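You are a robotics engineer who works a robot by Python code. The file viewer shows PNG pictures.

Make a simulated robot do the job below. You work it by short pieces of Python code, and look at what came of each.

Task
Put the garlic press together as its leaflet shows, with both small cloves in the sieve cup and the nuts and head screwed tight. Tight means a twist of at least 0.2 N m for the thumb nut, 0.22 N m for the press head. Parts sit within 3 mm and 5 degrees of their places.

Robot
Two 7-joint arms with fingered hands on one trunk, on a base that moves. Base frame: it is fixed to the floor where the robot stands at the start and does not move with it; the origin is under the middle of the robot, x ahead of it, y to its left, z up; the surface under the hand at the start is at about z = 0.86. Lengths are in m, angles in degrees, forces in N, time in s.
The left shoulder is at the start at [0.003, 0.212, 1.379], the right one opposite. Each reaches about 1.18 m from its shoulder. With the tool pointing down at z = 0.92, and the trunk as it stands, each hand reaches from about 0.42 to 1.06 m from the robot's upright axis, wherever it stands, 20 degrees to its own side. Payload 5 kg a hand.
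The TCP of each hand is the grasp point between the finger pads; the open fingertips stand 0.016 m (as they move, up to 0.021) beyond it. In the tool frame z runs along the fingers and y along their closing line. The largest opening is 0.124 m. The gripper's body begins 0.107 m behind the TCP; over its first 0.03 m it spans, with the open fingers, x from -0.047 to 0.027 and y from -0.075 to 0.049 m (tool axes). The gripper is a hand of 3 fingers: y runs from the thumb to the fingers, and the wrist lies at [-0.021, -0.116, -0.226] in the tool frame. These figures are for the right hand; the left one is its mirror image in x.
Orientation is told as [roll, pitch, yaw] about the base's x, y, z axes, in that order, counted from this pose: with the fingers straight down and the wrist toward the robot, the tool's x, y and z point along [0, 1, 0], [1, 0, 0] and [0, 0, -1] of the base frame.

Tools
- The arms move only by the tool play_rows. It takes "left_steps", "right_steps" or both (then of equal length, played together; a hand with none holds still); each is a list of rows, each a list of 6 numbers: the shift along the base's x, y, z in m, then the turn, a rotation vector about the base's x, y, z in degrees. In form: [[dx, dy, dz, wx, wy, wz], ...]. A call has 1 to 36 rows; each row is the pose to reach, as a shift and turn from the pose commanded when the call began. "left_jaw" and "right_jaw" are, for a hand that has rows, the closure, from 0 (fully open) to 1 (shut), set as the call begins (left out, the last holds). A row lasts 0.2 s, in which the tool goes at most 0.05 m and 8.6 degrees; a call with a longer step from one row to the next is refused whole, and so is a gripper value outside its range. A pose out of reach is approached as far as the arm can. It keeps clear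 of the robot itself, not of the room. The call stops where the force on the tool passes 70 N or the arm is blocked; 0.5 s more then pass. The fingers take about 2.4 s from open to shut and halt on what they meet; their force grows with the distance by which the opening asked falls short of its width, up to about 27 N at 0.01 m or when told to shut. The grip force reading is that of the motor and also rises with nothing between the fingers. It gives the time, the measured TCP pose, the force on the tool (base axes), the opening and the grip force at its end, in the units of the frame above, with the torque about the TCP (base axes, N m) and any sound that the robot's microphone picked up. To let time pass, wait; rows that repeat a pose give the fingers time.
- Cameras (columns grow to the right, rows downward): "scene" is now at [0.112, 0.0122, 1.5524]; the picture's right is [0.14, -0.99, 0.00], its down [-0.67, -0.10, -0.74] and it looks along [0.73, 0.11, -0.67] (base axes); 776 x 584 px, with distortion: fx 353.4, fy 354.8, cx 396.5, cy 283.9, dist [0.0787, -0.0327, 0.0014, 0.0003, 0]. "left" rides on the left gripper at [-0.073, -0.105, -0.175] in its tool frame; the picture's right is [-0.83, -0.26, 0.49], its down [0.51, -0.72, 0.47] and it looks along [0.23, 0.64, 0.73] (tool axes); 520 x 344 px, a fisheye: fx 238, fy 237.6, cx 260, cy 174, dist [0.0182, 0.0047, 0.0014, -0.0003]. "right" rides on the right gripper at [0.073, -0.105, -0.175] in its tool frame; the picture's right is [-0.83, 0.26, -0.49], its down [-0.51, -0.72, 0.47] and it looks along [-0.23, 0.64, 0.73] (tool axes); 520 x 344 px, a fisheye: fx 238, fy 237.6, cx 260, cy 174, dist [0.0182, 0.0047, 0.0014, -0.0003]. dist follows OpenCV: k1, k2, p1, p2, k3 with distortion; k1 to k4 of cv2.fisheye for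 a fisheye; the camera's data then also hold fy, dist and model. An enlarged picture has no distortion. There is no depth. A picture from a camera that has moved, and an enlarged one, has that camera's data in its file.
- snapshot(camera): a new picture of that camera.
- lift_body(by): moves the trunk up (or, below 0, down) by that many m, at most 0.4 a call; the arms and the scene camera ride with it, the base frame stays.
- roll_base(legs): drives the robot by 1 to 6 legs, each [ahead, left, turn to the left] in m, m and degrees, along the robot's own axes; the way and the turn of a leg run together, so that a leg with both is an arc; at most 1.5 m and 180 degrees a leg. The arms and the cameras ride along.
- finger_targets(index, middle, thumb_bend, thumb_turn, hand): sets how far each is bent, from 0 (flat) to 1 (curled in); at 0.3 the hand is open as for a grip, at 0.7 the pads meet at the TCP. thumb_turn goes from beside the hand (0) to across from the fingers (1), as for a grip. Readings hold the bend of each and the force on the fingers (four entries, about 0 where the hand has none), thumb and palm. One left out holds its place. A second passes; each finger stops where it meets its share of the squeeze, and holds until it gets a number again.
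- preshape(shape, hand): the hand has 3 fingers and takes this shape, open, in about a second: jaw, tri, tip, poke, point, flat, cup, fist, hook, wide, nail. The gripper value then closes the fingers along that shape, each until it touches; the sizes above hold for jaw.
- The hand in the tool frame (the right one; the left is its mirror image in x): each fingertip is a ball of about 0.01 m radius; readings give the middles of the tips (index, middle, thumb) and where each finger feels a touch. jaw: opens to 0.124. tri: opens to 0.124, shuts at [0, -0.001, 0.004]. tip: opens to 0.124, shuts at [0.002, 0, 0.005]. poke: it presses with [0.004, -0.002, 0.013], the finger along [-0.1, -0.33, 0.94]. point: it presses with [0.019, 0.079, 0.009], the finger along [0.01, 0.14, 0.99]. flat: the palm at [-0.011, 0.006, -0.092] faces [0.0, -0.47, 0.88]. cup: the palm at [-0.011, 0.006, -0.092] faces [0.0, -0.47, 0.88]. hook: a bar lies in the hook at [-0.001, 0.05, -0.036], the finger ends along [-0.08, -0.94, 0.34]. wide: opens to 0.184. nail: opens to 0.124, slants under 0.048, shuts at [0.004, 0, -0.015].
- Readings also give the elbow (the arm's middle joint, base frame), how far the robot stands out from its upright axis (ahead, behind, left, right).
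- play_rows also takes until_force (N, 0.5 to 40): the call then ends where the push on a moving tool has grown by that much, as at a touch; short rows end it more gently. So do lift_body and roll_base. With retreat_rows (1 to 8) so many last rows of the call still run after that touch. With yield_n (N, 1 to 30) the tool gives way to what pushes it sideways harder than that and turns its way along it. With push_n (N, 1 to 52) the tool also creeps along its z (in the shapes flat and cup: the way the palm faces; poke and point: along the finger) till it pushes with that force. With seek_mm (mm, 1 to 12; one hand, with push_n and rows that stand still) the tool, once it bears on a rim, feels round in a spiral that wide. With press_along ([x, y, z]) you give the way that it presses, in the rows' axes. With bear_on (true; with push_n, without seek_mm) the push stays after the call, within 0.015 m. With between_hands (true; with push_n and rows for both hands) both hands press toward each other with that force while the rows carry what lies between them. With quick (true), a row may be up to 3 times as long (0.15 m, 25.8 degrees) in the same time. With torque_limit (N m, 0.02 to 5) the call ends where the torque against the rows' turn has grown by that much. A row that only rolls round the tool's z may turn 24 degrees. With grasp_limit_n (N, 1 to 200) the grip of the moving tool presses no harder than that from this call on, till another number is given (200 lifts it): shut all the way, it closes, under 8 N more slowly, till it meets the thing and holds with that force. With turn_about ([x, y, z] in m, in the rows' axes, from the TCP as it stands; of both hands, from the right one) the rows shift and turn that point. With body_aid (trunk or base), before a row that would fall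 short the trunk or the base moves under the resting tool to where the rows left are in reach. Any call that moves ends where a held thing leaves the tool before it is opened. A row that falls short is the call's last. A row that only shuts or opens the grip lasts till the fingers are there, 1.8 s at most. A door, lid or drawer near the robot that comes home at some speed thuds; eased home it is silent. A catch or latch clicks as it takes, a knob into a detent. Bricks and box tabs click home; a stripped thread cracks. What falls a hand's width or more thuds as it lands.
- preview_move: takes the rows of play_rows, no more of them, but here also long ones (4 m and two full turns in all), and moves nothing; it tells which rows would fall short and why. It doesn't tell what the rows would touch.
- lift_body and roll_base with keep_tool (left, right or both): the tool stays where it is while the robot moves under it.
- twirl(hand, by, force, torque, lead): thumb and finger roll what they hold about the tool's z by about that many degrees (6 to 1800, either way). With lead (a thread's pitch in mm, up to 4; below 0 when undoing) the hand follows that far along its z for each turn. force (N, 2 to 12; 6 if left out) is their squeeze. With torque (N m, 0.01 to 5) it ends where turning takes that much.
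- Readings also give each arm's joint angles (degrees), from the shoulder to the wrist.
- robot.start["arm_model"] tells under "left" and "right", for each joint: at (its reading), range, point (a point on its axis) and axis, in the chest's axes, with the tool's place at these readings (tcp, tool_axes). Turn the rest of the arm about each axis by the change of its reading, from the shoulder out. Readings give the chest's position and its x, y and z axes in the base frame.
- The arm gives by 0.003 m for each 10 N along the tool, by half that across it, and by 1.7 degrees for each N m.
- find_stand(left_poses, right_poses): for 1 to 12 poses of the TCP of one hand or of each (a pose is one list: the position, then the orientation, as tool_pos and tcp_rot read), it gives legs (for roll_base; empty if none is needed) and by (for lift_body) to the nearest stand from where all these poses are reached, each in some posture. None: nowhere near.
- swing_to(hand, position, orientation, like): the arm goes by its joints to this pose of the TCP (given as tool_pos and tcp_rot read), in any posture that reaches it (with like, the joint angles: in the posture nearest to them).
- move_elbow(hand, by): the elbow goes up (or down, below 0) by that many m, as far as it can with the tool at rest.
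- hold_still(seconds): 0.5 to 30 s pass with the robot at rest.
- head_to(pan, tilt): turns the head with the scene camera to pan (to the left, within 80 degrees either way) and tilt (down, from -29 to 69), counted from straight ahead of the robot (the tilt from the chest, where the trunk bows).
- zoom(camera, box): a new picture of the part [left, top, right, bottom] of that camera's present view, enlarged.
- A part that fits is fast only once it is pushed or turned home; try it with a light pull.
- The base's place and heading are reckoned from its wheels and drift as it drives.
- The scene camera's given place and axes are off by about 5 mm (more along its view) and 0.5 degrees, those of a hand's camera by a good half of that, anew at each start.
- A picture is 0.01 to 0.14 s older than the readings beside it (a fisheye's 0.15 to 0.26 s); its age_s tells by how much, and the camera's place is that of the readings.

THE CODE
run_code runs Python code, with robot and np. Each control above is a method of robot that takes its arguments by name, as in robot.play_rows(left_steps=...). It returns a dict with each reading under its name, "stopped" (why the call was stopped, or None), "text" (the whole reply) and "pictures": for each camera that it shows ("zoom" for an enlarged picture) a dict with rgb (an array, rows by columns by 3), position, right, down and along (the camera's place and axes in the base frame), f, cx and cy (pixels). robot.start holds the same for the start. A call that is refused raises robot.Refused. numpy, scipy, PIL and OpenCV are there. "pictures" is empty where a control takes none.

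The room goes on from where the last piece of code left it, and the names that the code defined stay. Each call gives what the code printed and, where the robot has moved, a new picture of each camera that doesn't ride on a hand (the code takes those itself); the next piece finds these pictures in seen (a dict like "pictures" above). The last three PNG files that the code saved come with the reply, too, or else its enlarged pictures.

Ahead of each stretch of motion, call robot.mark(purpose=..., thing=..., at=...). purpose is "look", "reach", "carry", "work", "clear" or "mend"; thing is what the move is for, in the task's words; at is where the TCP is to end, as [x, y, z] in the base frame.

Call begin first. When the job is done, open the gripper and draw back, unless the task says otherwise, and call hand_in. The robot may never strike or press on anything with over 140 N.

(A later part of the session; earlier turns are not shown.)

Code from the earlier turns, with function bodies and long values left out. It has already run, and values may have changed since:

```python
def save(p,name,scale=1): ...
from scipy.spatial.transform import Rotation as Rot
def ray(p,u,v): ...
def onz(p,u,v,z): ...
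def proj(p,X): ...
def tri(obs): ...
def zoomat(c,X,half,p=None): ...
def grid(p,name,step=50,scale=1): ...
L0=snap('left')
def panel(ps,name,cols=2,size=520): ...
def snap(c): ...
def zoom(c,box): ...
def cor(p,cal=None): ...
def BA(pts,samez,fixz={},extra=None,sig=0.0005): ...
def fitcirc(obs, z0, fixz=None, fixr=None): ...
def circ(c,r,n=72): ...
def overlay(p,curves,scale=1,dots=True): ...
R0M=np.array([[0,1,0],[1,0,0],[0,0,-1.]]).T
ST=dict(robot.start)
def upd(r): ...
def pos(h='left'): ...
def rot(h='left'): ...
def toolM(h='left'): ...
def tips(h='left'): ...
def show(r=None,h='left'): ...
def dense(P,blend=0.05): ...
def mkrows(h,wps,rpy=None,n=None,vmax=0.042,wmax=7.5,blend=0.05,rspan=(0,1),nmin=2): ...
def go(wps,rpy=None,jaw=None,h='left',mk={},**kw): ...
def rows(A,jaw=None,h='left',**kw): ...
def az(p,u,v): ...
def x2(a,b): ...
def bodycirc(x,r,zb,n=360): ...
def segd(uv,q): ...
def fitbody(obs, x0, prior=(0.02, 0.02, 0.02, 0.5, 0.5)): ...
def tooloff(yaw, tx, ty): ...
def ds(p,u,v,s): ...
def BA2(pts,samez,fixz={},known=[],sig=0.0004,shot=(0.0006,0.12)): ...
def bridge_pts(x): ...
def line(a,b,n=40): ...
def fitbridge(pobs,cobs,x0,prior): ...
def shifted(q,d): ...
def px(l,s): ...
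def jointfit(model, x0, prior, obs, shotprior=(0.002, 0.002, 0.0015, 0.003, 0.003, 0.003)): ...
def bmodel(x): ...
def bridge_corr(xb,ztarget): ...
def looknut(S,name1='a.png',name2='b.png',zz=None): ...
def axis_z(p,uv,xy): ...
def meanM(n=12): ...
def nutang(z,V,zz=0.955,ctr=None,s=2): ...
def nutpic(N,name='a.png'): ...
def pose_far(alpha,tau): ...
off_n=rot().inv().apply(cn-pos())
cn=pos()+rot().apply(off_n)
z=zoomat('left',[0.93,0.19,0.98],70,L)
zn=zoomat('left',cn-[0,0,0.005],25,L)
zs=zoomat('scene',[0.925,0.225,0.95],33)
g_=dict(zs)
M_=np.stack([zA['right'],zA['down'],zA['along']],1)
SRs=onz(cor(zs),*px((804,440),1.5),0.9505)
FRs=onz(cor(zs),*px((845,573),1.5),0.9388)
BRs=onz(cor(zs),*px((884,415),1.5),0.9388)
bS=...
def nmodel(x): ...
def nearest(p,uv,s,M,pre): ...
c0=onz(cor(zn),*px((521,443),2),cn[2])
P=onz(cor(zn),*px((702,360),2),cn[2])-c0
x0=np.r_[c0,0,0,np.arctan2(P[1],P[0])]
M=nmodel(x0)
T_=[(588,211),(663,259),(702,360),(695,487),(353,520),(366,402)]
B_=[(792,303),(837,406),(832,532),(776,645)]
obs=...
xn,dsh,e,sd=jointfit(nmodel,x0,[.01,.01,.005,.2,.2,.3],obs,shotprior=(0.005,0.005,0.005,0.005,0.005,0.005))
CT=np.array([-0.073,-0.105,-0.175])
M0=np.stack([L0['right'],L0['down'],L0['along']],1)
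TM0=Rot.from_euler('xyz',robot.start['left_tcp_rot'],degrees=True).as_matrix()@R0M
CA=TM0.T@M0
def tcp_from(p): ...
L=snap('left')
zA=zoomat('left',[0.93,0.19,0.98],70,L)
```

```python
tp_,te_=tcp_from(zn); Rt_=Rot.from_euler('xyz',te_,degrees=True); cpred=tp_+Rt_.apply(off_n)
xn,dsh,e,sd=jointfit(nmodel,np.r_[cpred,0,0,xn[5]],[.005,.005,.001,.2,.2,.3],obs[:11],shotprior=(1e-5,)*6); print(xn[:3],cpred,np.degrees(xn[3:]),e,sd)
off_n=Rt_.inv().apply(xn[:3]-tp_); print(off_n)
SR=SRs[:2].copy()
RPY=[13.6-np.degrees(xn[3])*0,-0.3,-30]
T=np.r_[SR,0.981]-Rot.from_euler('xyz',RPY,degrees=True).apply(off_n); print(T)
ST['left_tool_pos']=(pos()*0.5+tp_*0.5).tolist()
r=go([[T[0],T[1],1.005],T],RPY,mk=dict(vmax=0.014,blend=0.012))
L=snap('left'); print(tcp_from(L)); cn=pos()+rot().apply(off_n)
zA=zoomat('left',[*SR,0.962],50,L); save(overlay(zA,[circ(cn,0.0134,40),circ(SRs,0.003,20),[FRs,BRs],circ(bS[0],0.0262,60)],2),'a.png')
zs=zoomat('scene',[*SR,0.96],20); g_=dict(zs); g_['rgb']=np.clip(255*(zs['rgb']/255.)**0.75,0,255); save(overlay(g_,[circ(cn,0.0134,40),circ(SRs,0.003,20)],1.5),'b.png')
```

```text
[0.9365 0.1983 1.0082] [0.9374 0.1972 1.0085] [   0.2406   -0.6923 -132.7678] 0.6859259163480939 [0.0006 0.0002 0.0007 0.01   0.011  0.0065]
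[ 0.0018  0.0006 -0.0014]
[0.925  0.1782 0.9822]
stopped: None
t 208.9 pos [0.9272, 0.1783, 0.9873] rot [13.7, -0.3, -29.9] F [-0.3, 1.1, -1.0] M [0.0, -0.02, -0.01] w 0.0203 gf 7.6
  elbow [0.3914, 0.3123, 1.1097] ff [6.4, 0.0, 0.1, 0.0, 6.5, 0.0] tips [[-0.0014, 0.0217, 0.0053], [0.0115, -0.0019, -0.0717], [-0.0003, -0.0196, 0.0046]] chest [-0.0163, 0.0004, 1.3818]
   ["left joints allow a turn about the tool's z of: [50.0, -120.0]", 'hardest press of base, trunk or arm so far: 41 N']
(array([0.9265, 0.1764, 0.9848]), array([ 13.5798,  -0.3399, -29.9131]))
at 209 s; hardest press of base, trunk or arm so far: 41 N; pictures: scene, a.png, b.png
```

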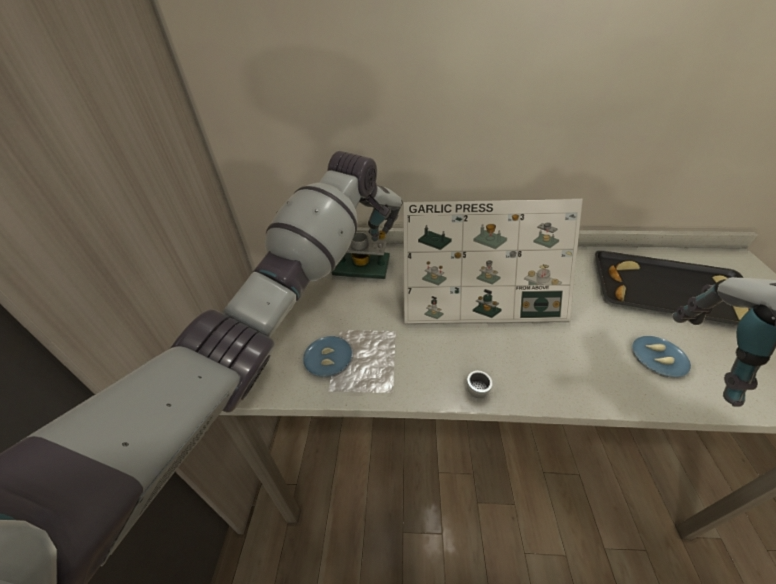

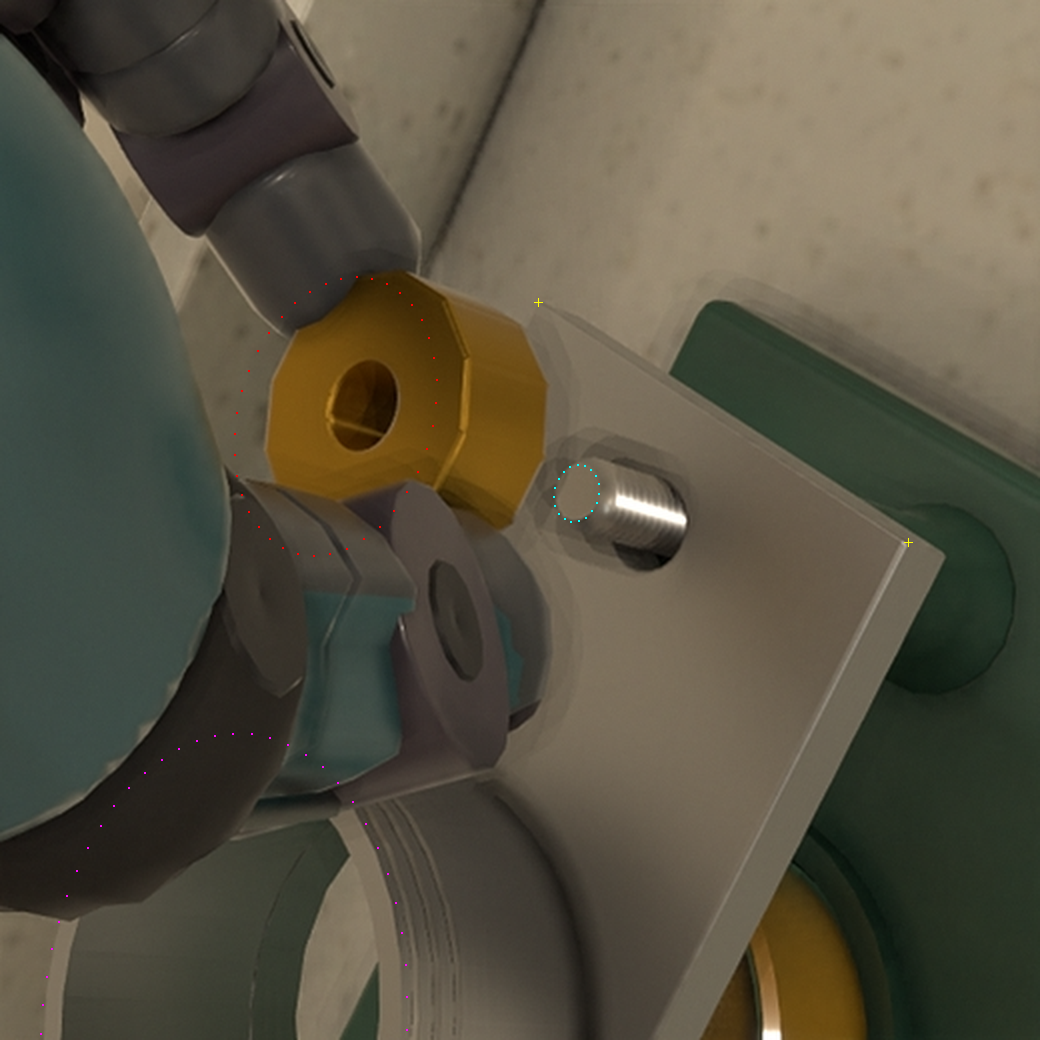

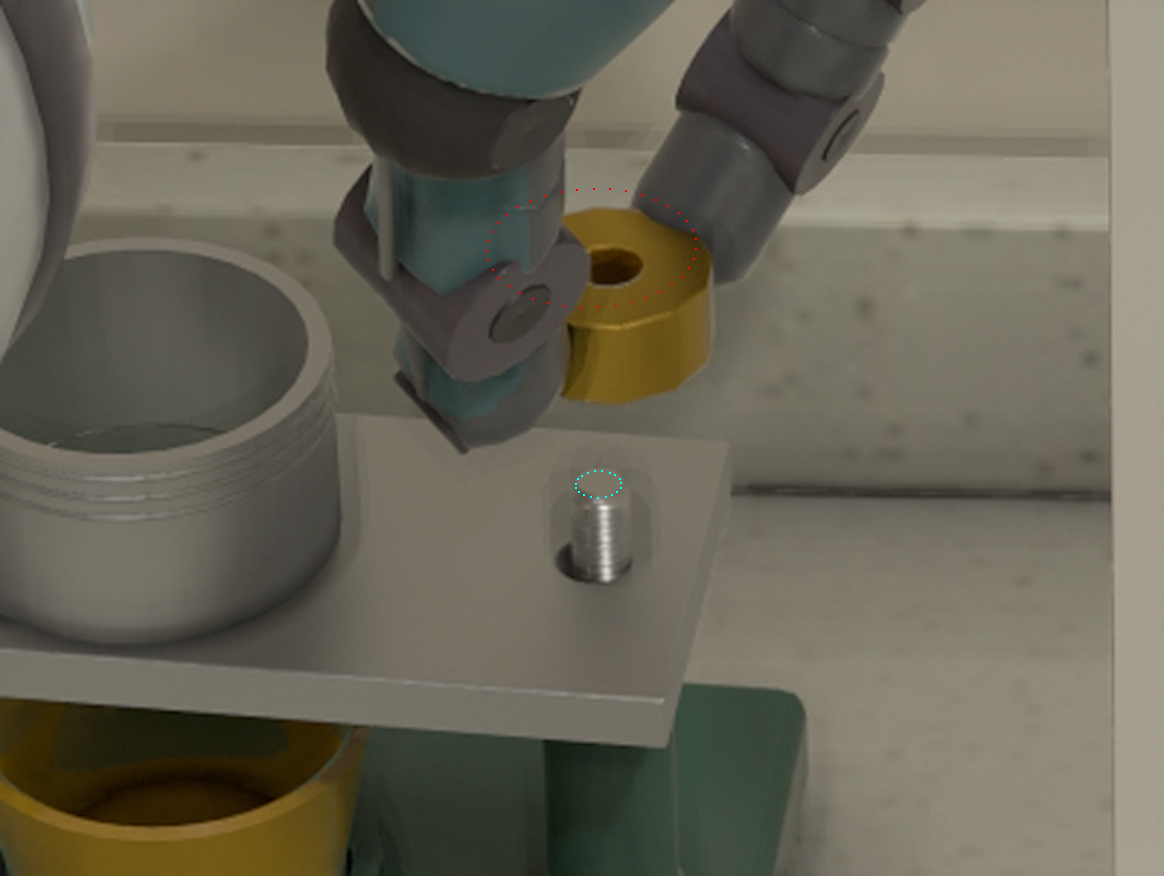

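```python
CT=TM0.T@(np.array(L0['position'])-np.array(robot.start['left_tool_pos']))
cn,e=tri([(cor(zA),*px((363,406),2)),(cor(zs),*px((607,266),1.5))]); sR,e2=tri([(cor(zA),*px((578,493),2)),(cor(zs),*px((599,484),1.5))])
print(cn,e,sR,e2,'off',rot().inv().apply(cn-pos()))
d=sR-cn; dz=(sR[2]+0.0185)-cn[2]
r=rows([[d[0],d[1],dz*f] for f in (0.3,0.7,0.92,1)])
L=snap('left'); zA=zoomat('left',[*SR,0.955],50,L); save(overlay(zA,[circ([*SR,0.969],0.0134,40),circ(SRs,0.003,20),[FRs,BRs]],2),'a.png')
zs=zoomat('scene',[*SR,0.96],20); g_=dict(zs); g_['rgb']=np.clip(255*(zs['rgb']/255.)**0.75,0,255); save(overlay(g_,[circ([*SR,0.969],0.0134,40),circ(SRs,0.003,20)],1.5),'b.png')
```

```text
[0.9271 0.1759 0.9849] [0.0001, 0.0001] [0.9264 0.1778 0.951 ] [0.0, 0.0] off [ 0.0011 -0.0026 -0.0019]
stopped: None
t 210.2 pos [0.9264, 0.181, 0.9733] rot [13.7, -0.3, -29.9] F [-0.5, -0.4, -1.3] M [0.01, -0.01, 0.0] w 0.0203 gf 8.0
  elbow [0.3859, 0.3105, 1.1069] ff [6.3, 0.0, 0.1, 0.1, 6.5, 0.1] tips [[-0.0014, 0.0217, 0.0053], [0.0115, -0.0019, -0.0717], [-0.0003, -0.0196, 0.0046]] chest [-0.0163, 0.0005, 1.3817]
   ["left joints allow a turn about the tool's z of: [50.0, -120.0]", 'hardest press of base, trunk or arm so far: 41 N']
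at 210 s; hardest press of base, trunk or arm so far: 41 N; pictures: scene, a.png, b.png
```

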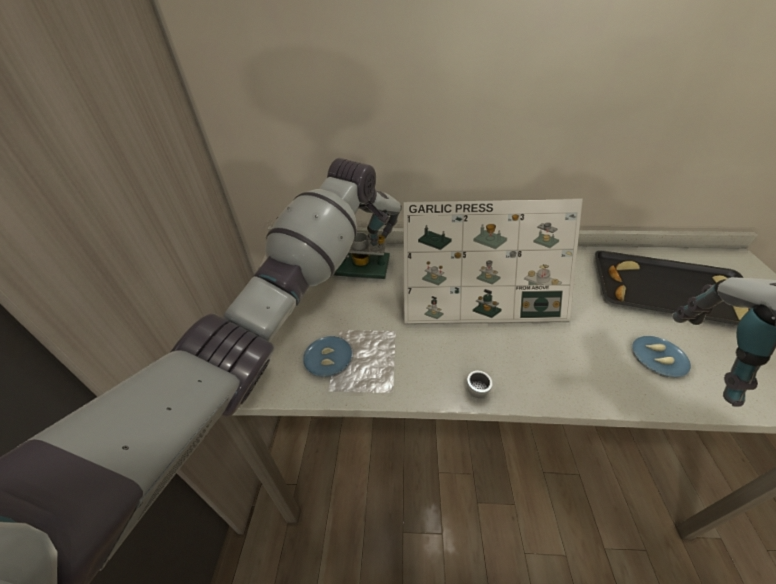

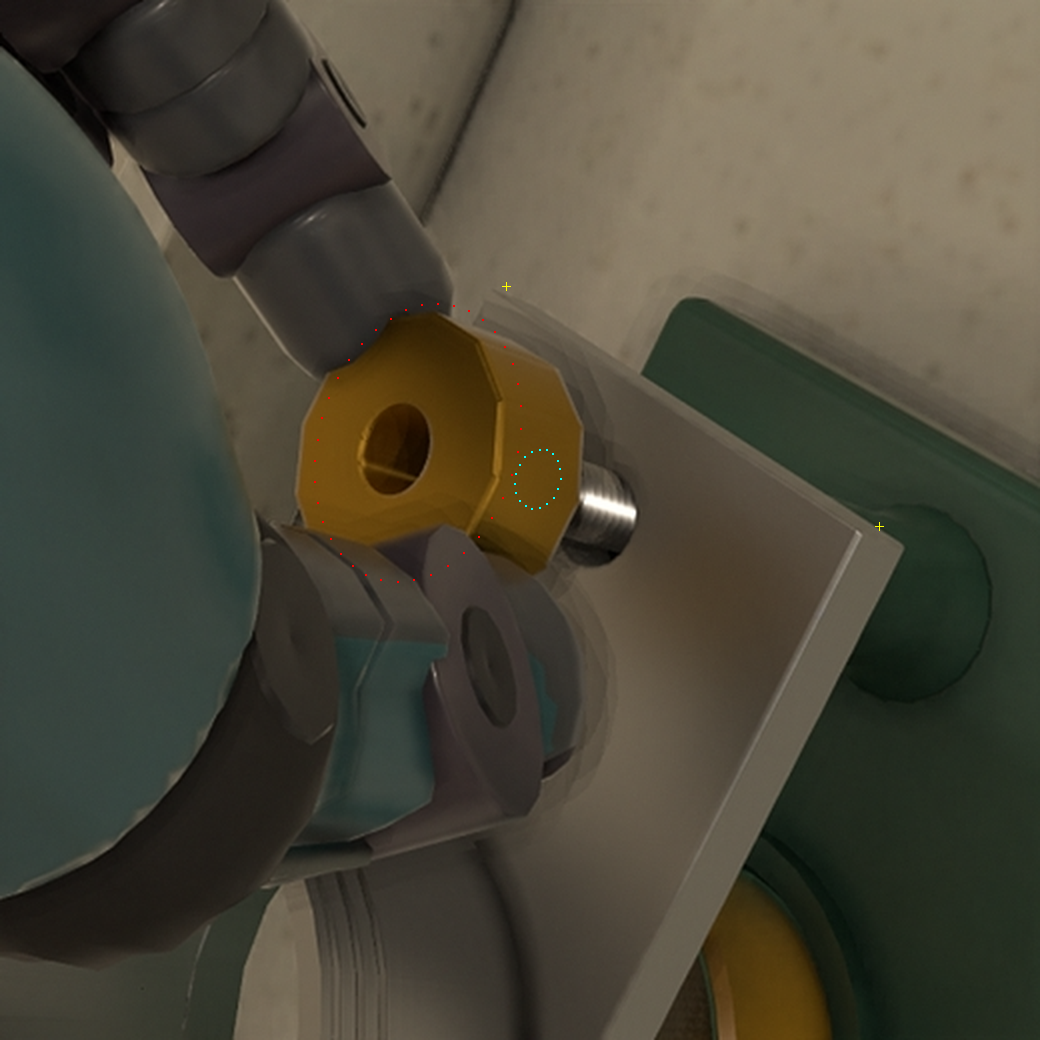

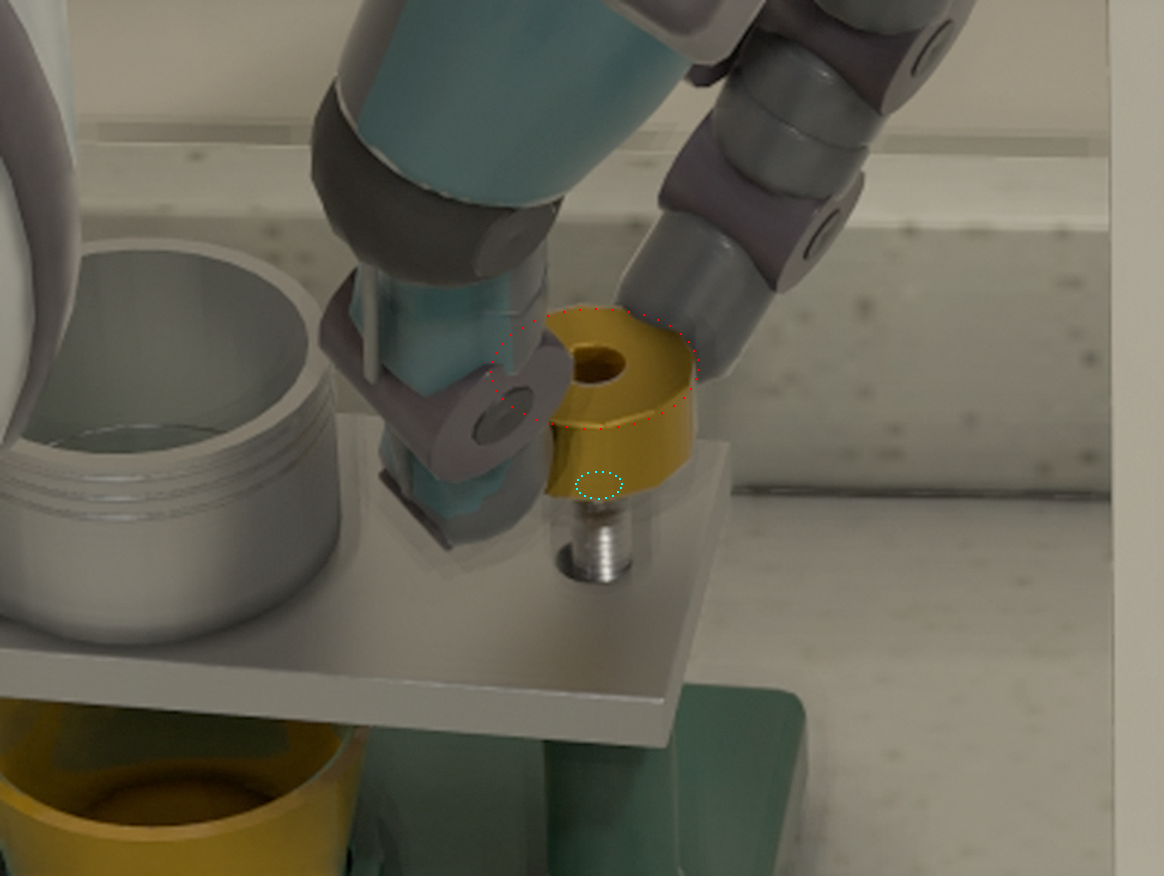

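```python
r=rows([[0,-0.0003,-dz] for dz in (0.002,0.004,0.006,0.008,0.010,0.012,0.0135)],until_force=3); print(r.get('left_touch'))
L=snap('left'); zA=zoomat('left',[*SR,0.955],50,L); save(overlay(zA,[circ([*SR,0.959],0.0134,40),circ(SRs,0.003,20),[FRs,BRs]],2),'a.png')
zs=zoomat('scene',[*SR,0.96],20); g_=dict(zs); g_['rgb']=np.clip(255*(zs['rgb']/255.)**0.75,0,255); save(overlay(g_,[circ([*SR,0.959],0.0134,40),circ(SRs,0.003,20)],1.5),'b.png')
```

```text
stopped: stopped in row 7 (left hand): the force on the tool changed by as much as was asked; the commanded pose now lies on the row's line, as far along as the tool got
t 212.4 pos [0.9248, 0.1807, 0.9608] rot [13.7, -0.3, -29.8] F [1.3, 1.0, 1.5] M [0.0, -0.06, 0.01] w 0.0238 gf 5.9
  elbow [0.3816, 0.3083, 1.1038] ff [6.1, 0.0, 0.0, 0.1, 5.0, 0.1] tips [[-0.0014, 0.0217, 0.0053], [0.0123, -0.0032, -0.0714], [-0.0007, -0.02, 0.0029]] chest [-0.0162, 0.0005, 1.3817]
   ["left joints allow a turn about the tool's z of: [50.0, -110.0]", 'hardest press of base, trunk or arm so far: 41 N', "stopped in row 7 (left hand): the force on the tool changed by as much as was asked; the commanded pose now lies on the row's line, as far along as the tool got"]
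[[-0.003, 0.0151, 0.0043], None, [0.001, -0.011, 0.0041]]
at 212 s; hardest press of base, trunk or arm so far: 41 N; pictures: scene, a.png, b.png
```

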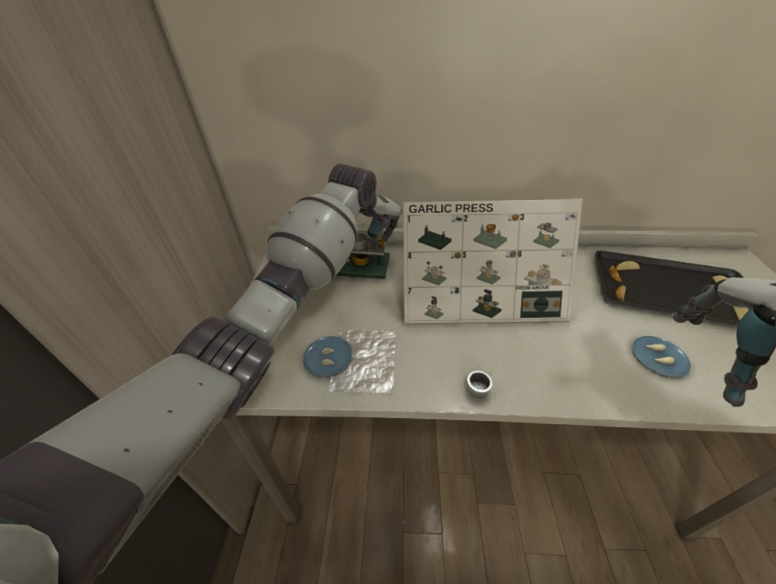

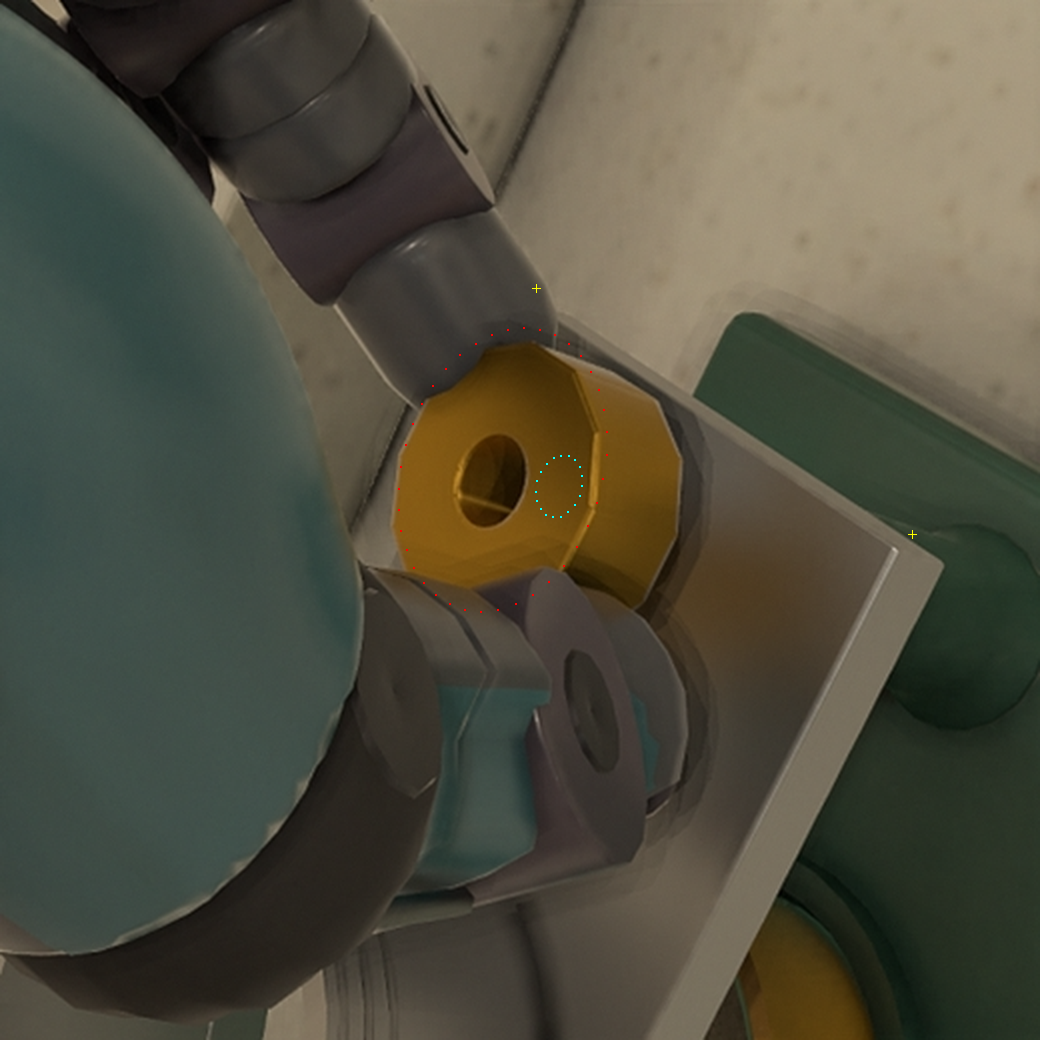

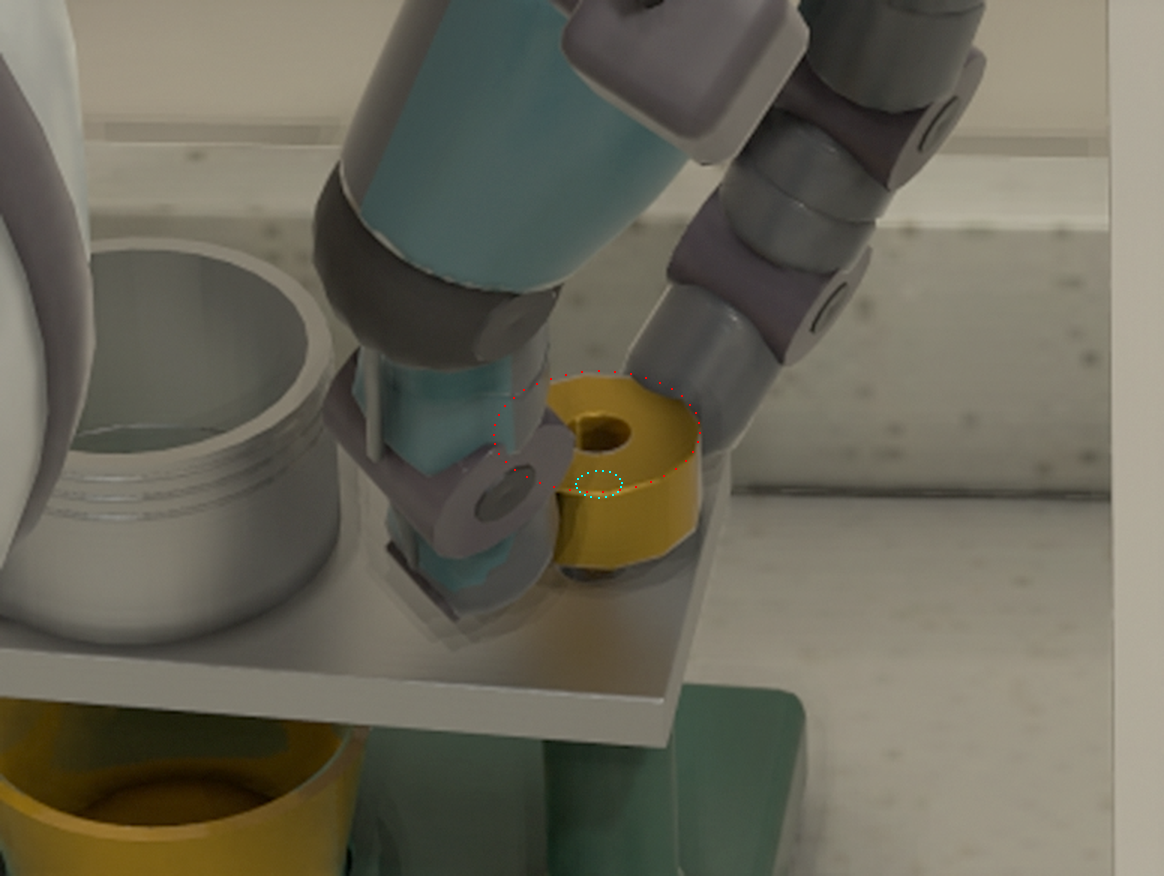

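```python
robot.mark(purpose='work',thing='thumb nut',at=[SR[0],SR[1],0.958])
NR=onz(cor(zA),*px((491,480),2),0.9588)[:2]; print(NR)
g=NR-tooloff(-12,-0.001,0)
r=go([[pos()[0],pos()[1],0.9615],[g[0],g[1],0.9595]],[0,0,-12],jaw=0.73,mk=dict(n=6,rspan=(0.15,1),blend=0.001)); print(r.get('left_touch'))
zz=nutpic(NR)
```

```text
[0.9273 0.1796]
stopped: None
t 214.9 pos [0.9289, 0.1809, 0.9587] rot [0.0, 0.2, -12.1] F [0.2, -0.7, 0.0] M [0.04, -0.01, 0.04] w 0.0341 gf 0.1
  elbow [0.3913, 0.2912, 1.1056] ff [0.0, 0.0, 0.0, 0.1, 0.0, 0.0] tips [[-0.0007, 0.026, 0.005], [0.0126, -0.0037, -0.0566], [-0.0001, -0.0263, 0.0042]] chest [-0.0164, 0.0006, 1.3817]
   ["left joints allow a turn about the tool's z of: [50.0, -90.0]", 'hardest press of base, trunk or arm so far: 41 N']
None
at 215 s; hardest press of base, trunk or arm so far: 41 N; pictures: scene, a.png
```

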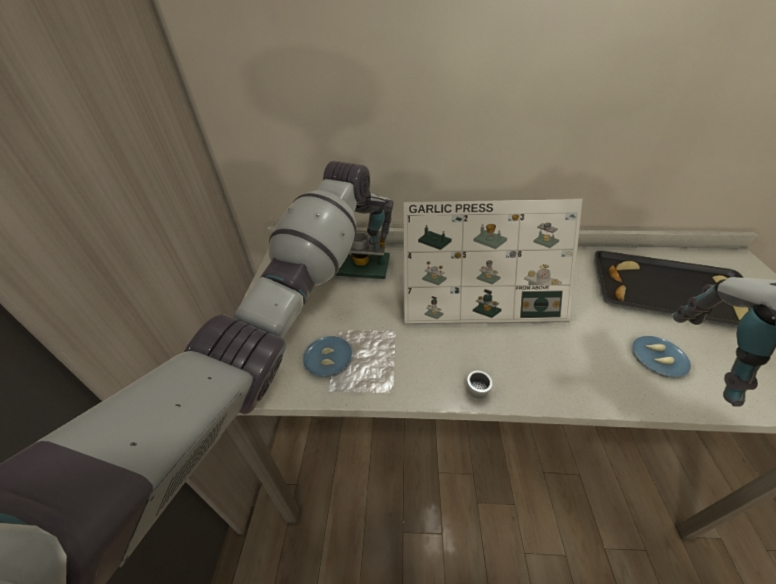

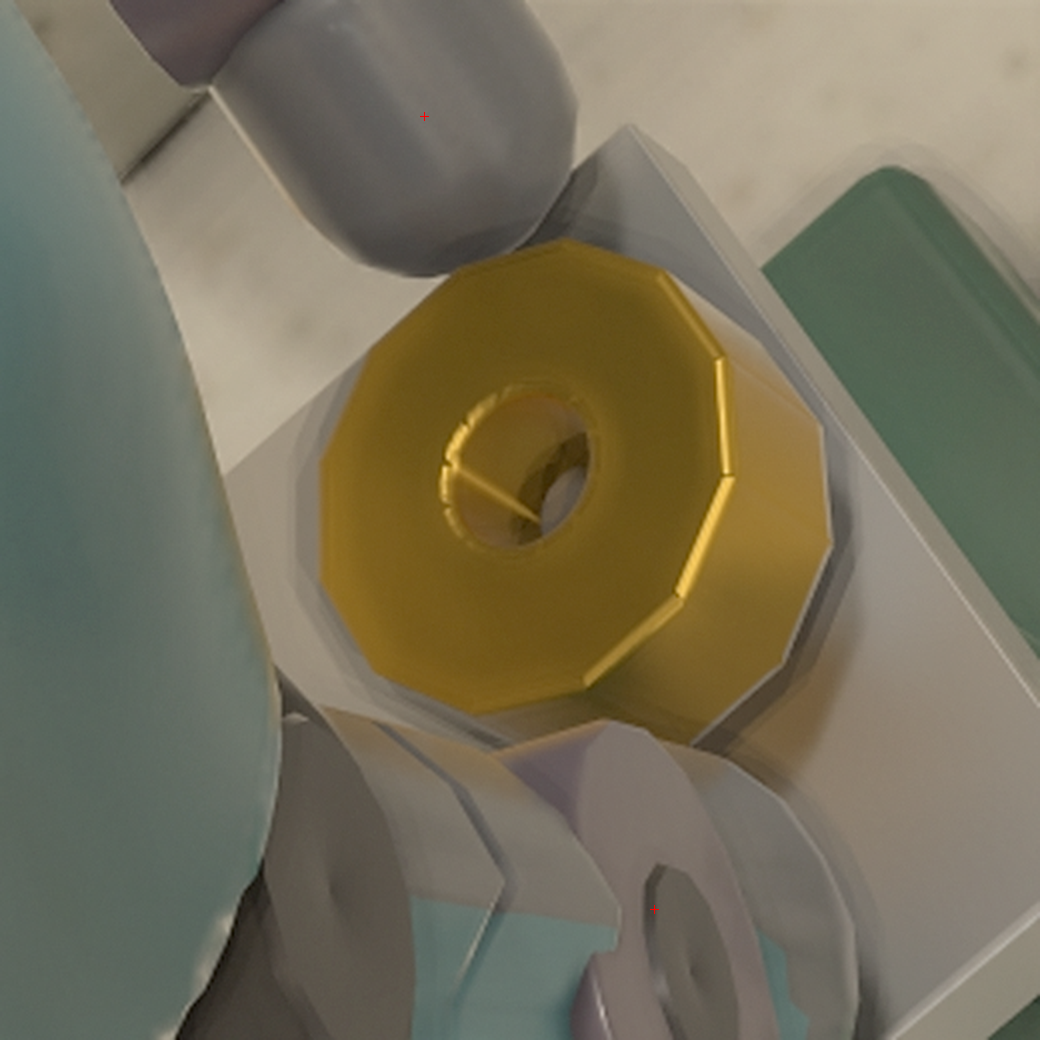

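```python
cn=onz(cor(zz),*px((521,467),2),0.9588); print(cn,toolM().T@(cn-pos()))
r=upd(robot.twirl(hand='left',by=1080,force=7,lead=0.3)); show(r)
zz=nutpic(NR)
zs=zoomat('scene',[0.925,0.225,0.94],30); g_=dict(zs); g_['rgb']=np.clip(255*(zs['rgb']/255.)**0.75,0,255); save(overlay(g_,[circ([*SR,0.955],0.0134,40),[FRs,BRs]],1.5),'b.png')
```

```text
[0.9267 0.1793 0.9588] [-0.002  -0.0018 -0.0001]
stopped: None
t 276.8 pos [0.9282, 0.1804, 0.9626] rot [0.1, 0.1, -12.1] F [0.1, 0.4, 0.2] M [0.02, -0.02, 0.02] w 0.0297 gf 0.1
  elbow [0.3912, 0.2921, 1.1073] ff [0.0, 0.0, 0.0, 0.0, 0.0, 0.0] tips [[-0.0031, 0.023, 0.0053], [0.0132, -0.0038, -0.0605], [0.002, -0.0271, 0.0031]] chest [-0.0165, 0.0004, 1.3817]
   ['hardest press of base, trunk or arm so far: 41 N', 'fingers rolled: 1075.0', 'strokes: 30']
at 277 s; hardest press of base, trunk or arm so far: 41 N; pictures: scene, a.png, b.png
```

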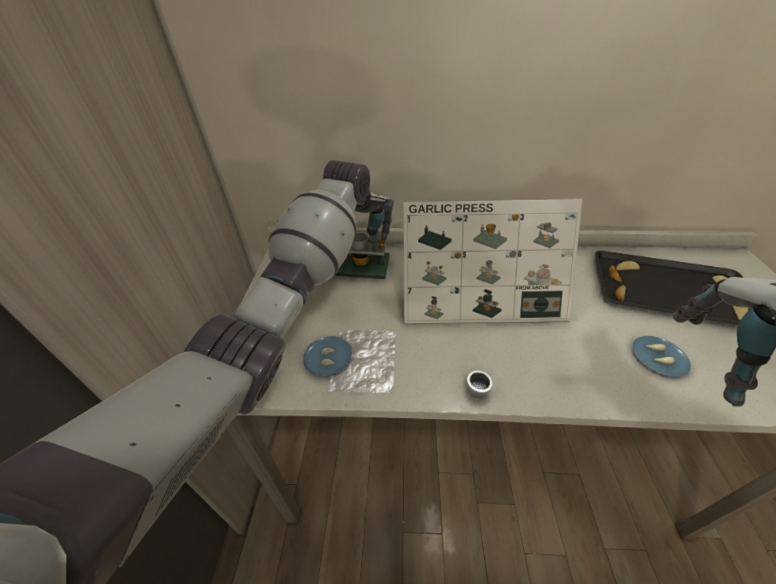

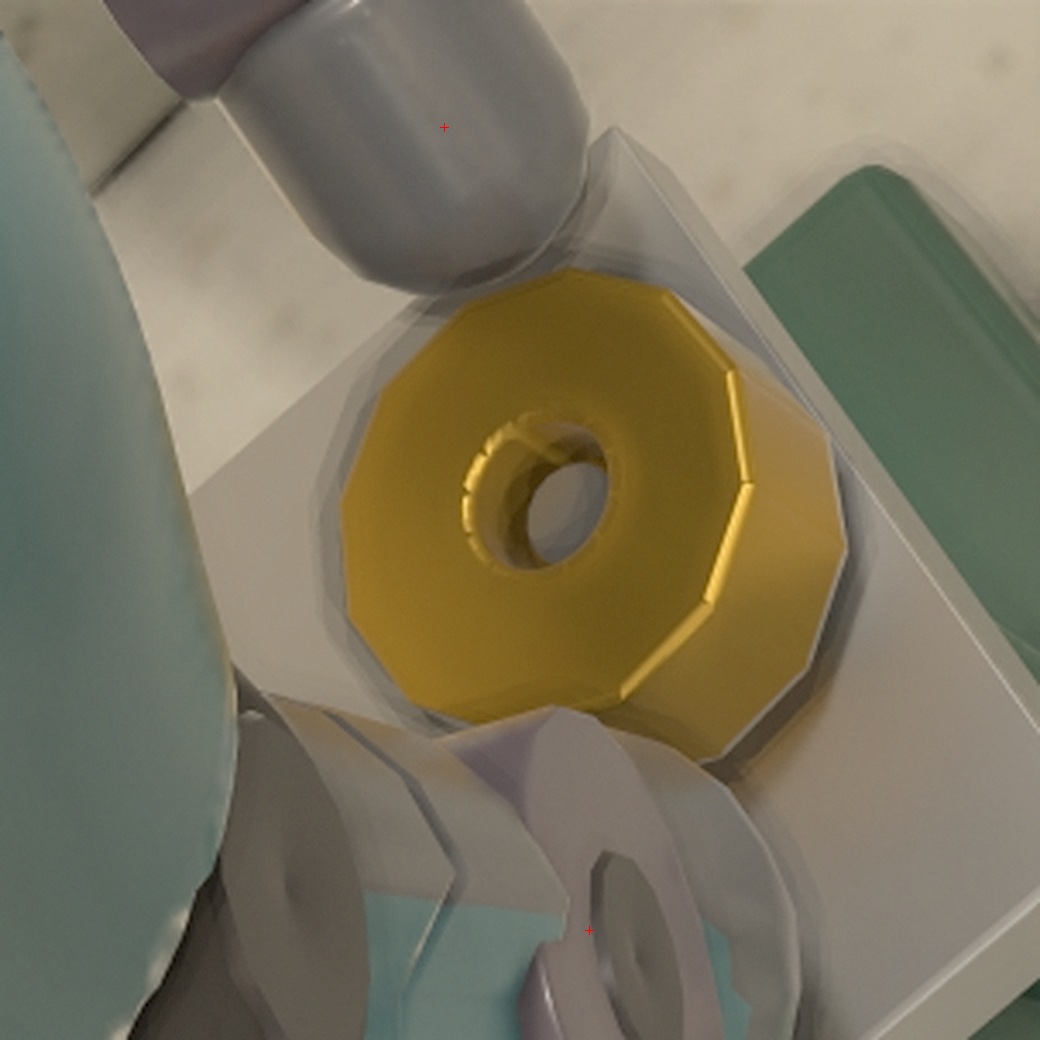

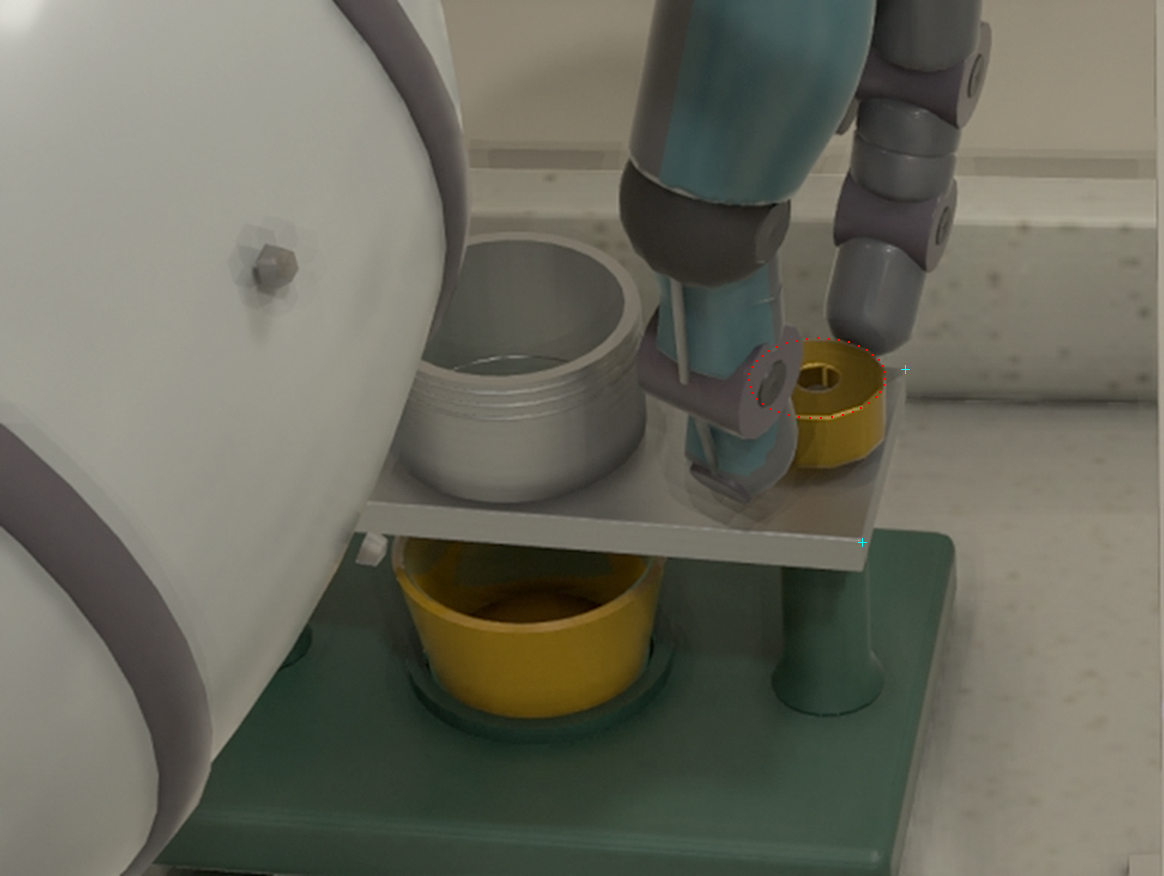

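```python
V=[(568,268),(668,292),(733,371),(750,484),(711,603),(622,697),(346,612),(341,503),(383,393),(466,305)]
a=nutang(zz,V,ctr=(541,492)); print(a,a[0].mean()); seam0=onz(cor(zz),*px((512,428),2),0.955)[:2]-a[2]; print('seam',np.degrees(np.arctan2(seam0[1],seam0[0])))
t=toolM().T@(np.r_[a[2],0.955]-pos()); print(t)
d=toolM()@np.array([t[0]+0.001,t[1]+0.0005,0]); d[2]=0
r=rows([[d[0],d[1],-0.002],[d[0],d[1],-0.003]],until_force=2); print(r.get('left_touch'))
```

```text
(array([22. , 21.2, 21.3, 21.6, 22. , 21.7, 20.7, 22.4, 22.9, 21.9]), array([0.0134, 0.0134, 0.0133, 0.0133, 0.0134, 0.0135, 0.0137, 0.0135,
       0.0133, 0.0134]), array([0.9274, 0.1795])) 21.770000000000003
seam -5.724198354013509
[-0.001  -0.0006  0.0076]
stopped: None
t 277.6 pos [0.9293, 0.1811, 0.9582] rot [0.1, 0.1, -12.1] F [0.5, -0.5, 0.3] M [0.07, 0.03, 0.02] w 0.0308 gf 0.1
  elbow [0.3885, 0.2921, 1.1058] ff [0.0, 0.0, 0.0, 0.0, 0.0, 0.1] tips [[-0.0019, 0.0253, 0.0045], [0.0128, -0.0051, -0.0571], [0.0002, -0.0267, 0.0037]] chest [-0.0163, 0.0004, 1.3817]
   ["left joints allow a turn about the tool's z of: [50.0, -90.0]", 'hardest press of base, trunk or arm so far: 41 N']
None
at 278 s; hardest press of base, trunk or arm so far: 41 N; pictures: scene
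```

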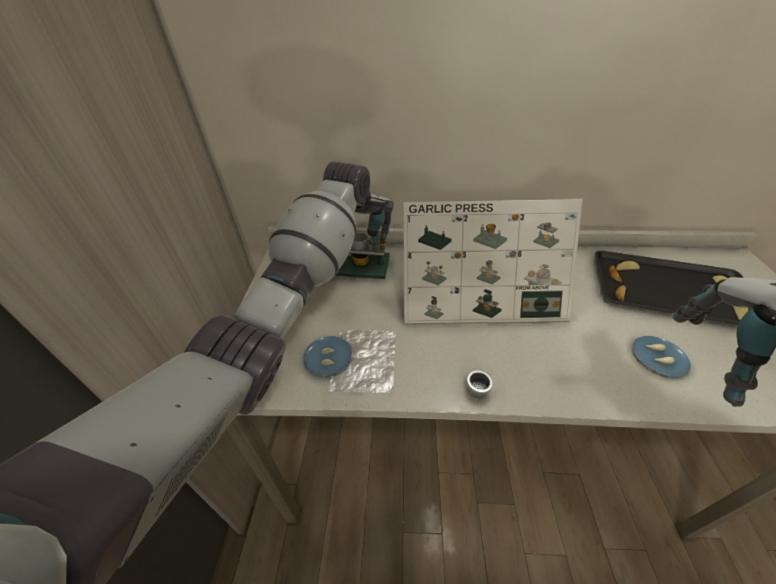

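```python
r=upd(robot.twirl(hand='left',by=105,force=8,lead=0.3)); show(r)
zz=nutpic(NR)
zs=zoomat('scene',[*SR,0.955],14); g_=dict(zs); g_['rgb']=np.clip(255*(zs['rgb']/255.)**0.75,0,255); save(overlay(g_,[circ([*SR,0.955],0.0134,40),[FRs,BRs]],1.5),'b.png')
```

```text
stopped: None
t 290.6 pos [0.9276, 0.1804, 0.9598] rot [0.1, 0.1, -12.1] F [-0.2, 0.0, 1.2] M [-0.01, 0.02, 0.01] w 0.0332 gf 0.0
  elbow [0.3899, 0.2913, 1.1065] ff [0.0, 0.0, 0.0, 0.0, 0.0, 0.0] tips [[-0.0031, 0.0236, 0.0051], [0.012, -0.0037, -0.0577], [0.0011, -0.0267, 0.0031]] chest [-0.0164, 0.0004, 1.3817]
   ['hardest press of base, trunk or arm so far: 41 N', 'fingers rolled: 104.0', 'strokes: 5']
at 291 s; hardest press of base, trunk or arm so far: 41 N; pictures: scene, a.png, b.png
```

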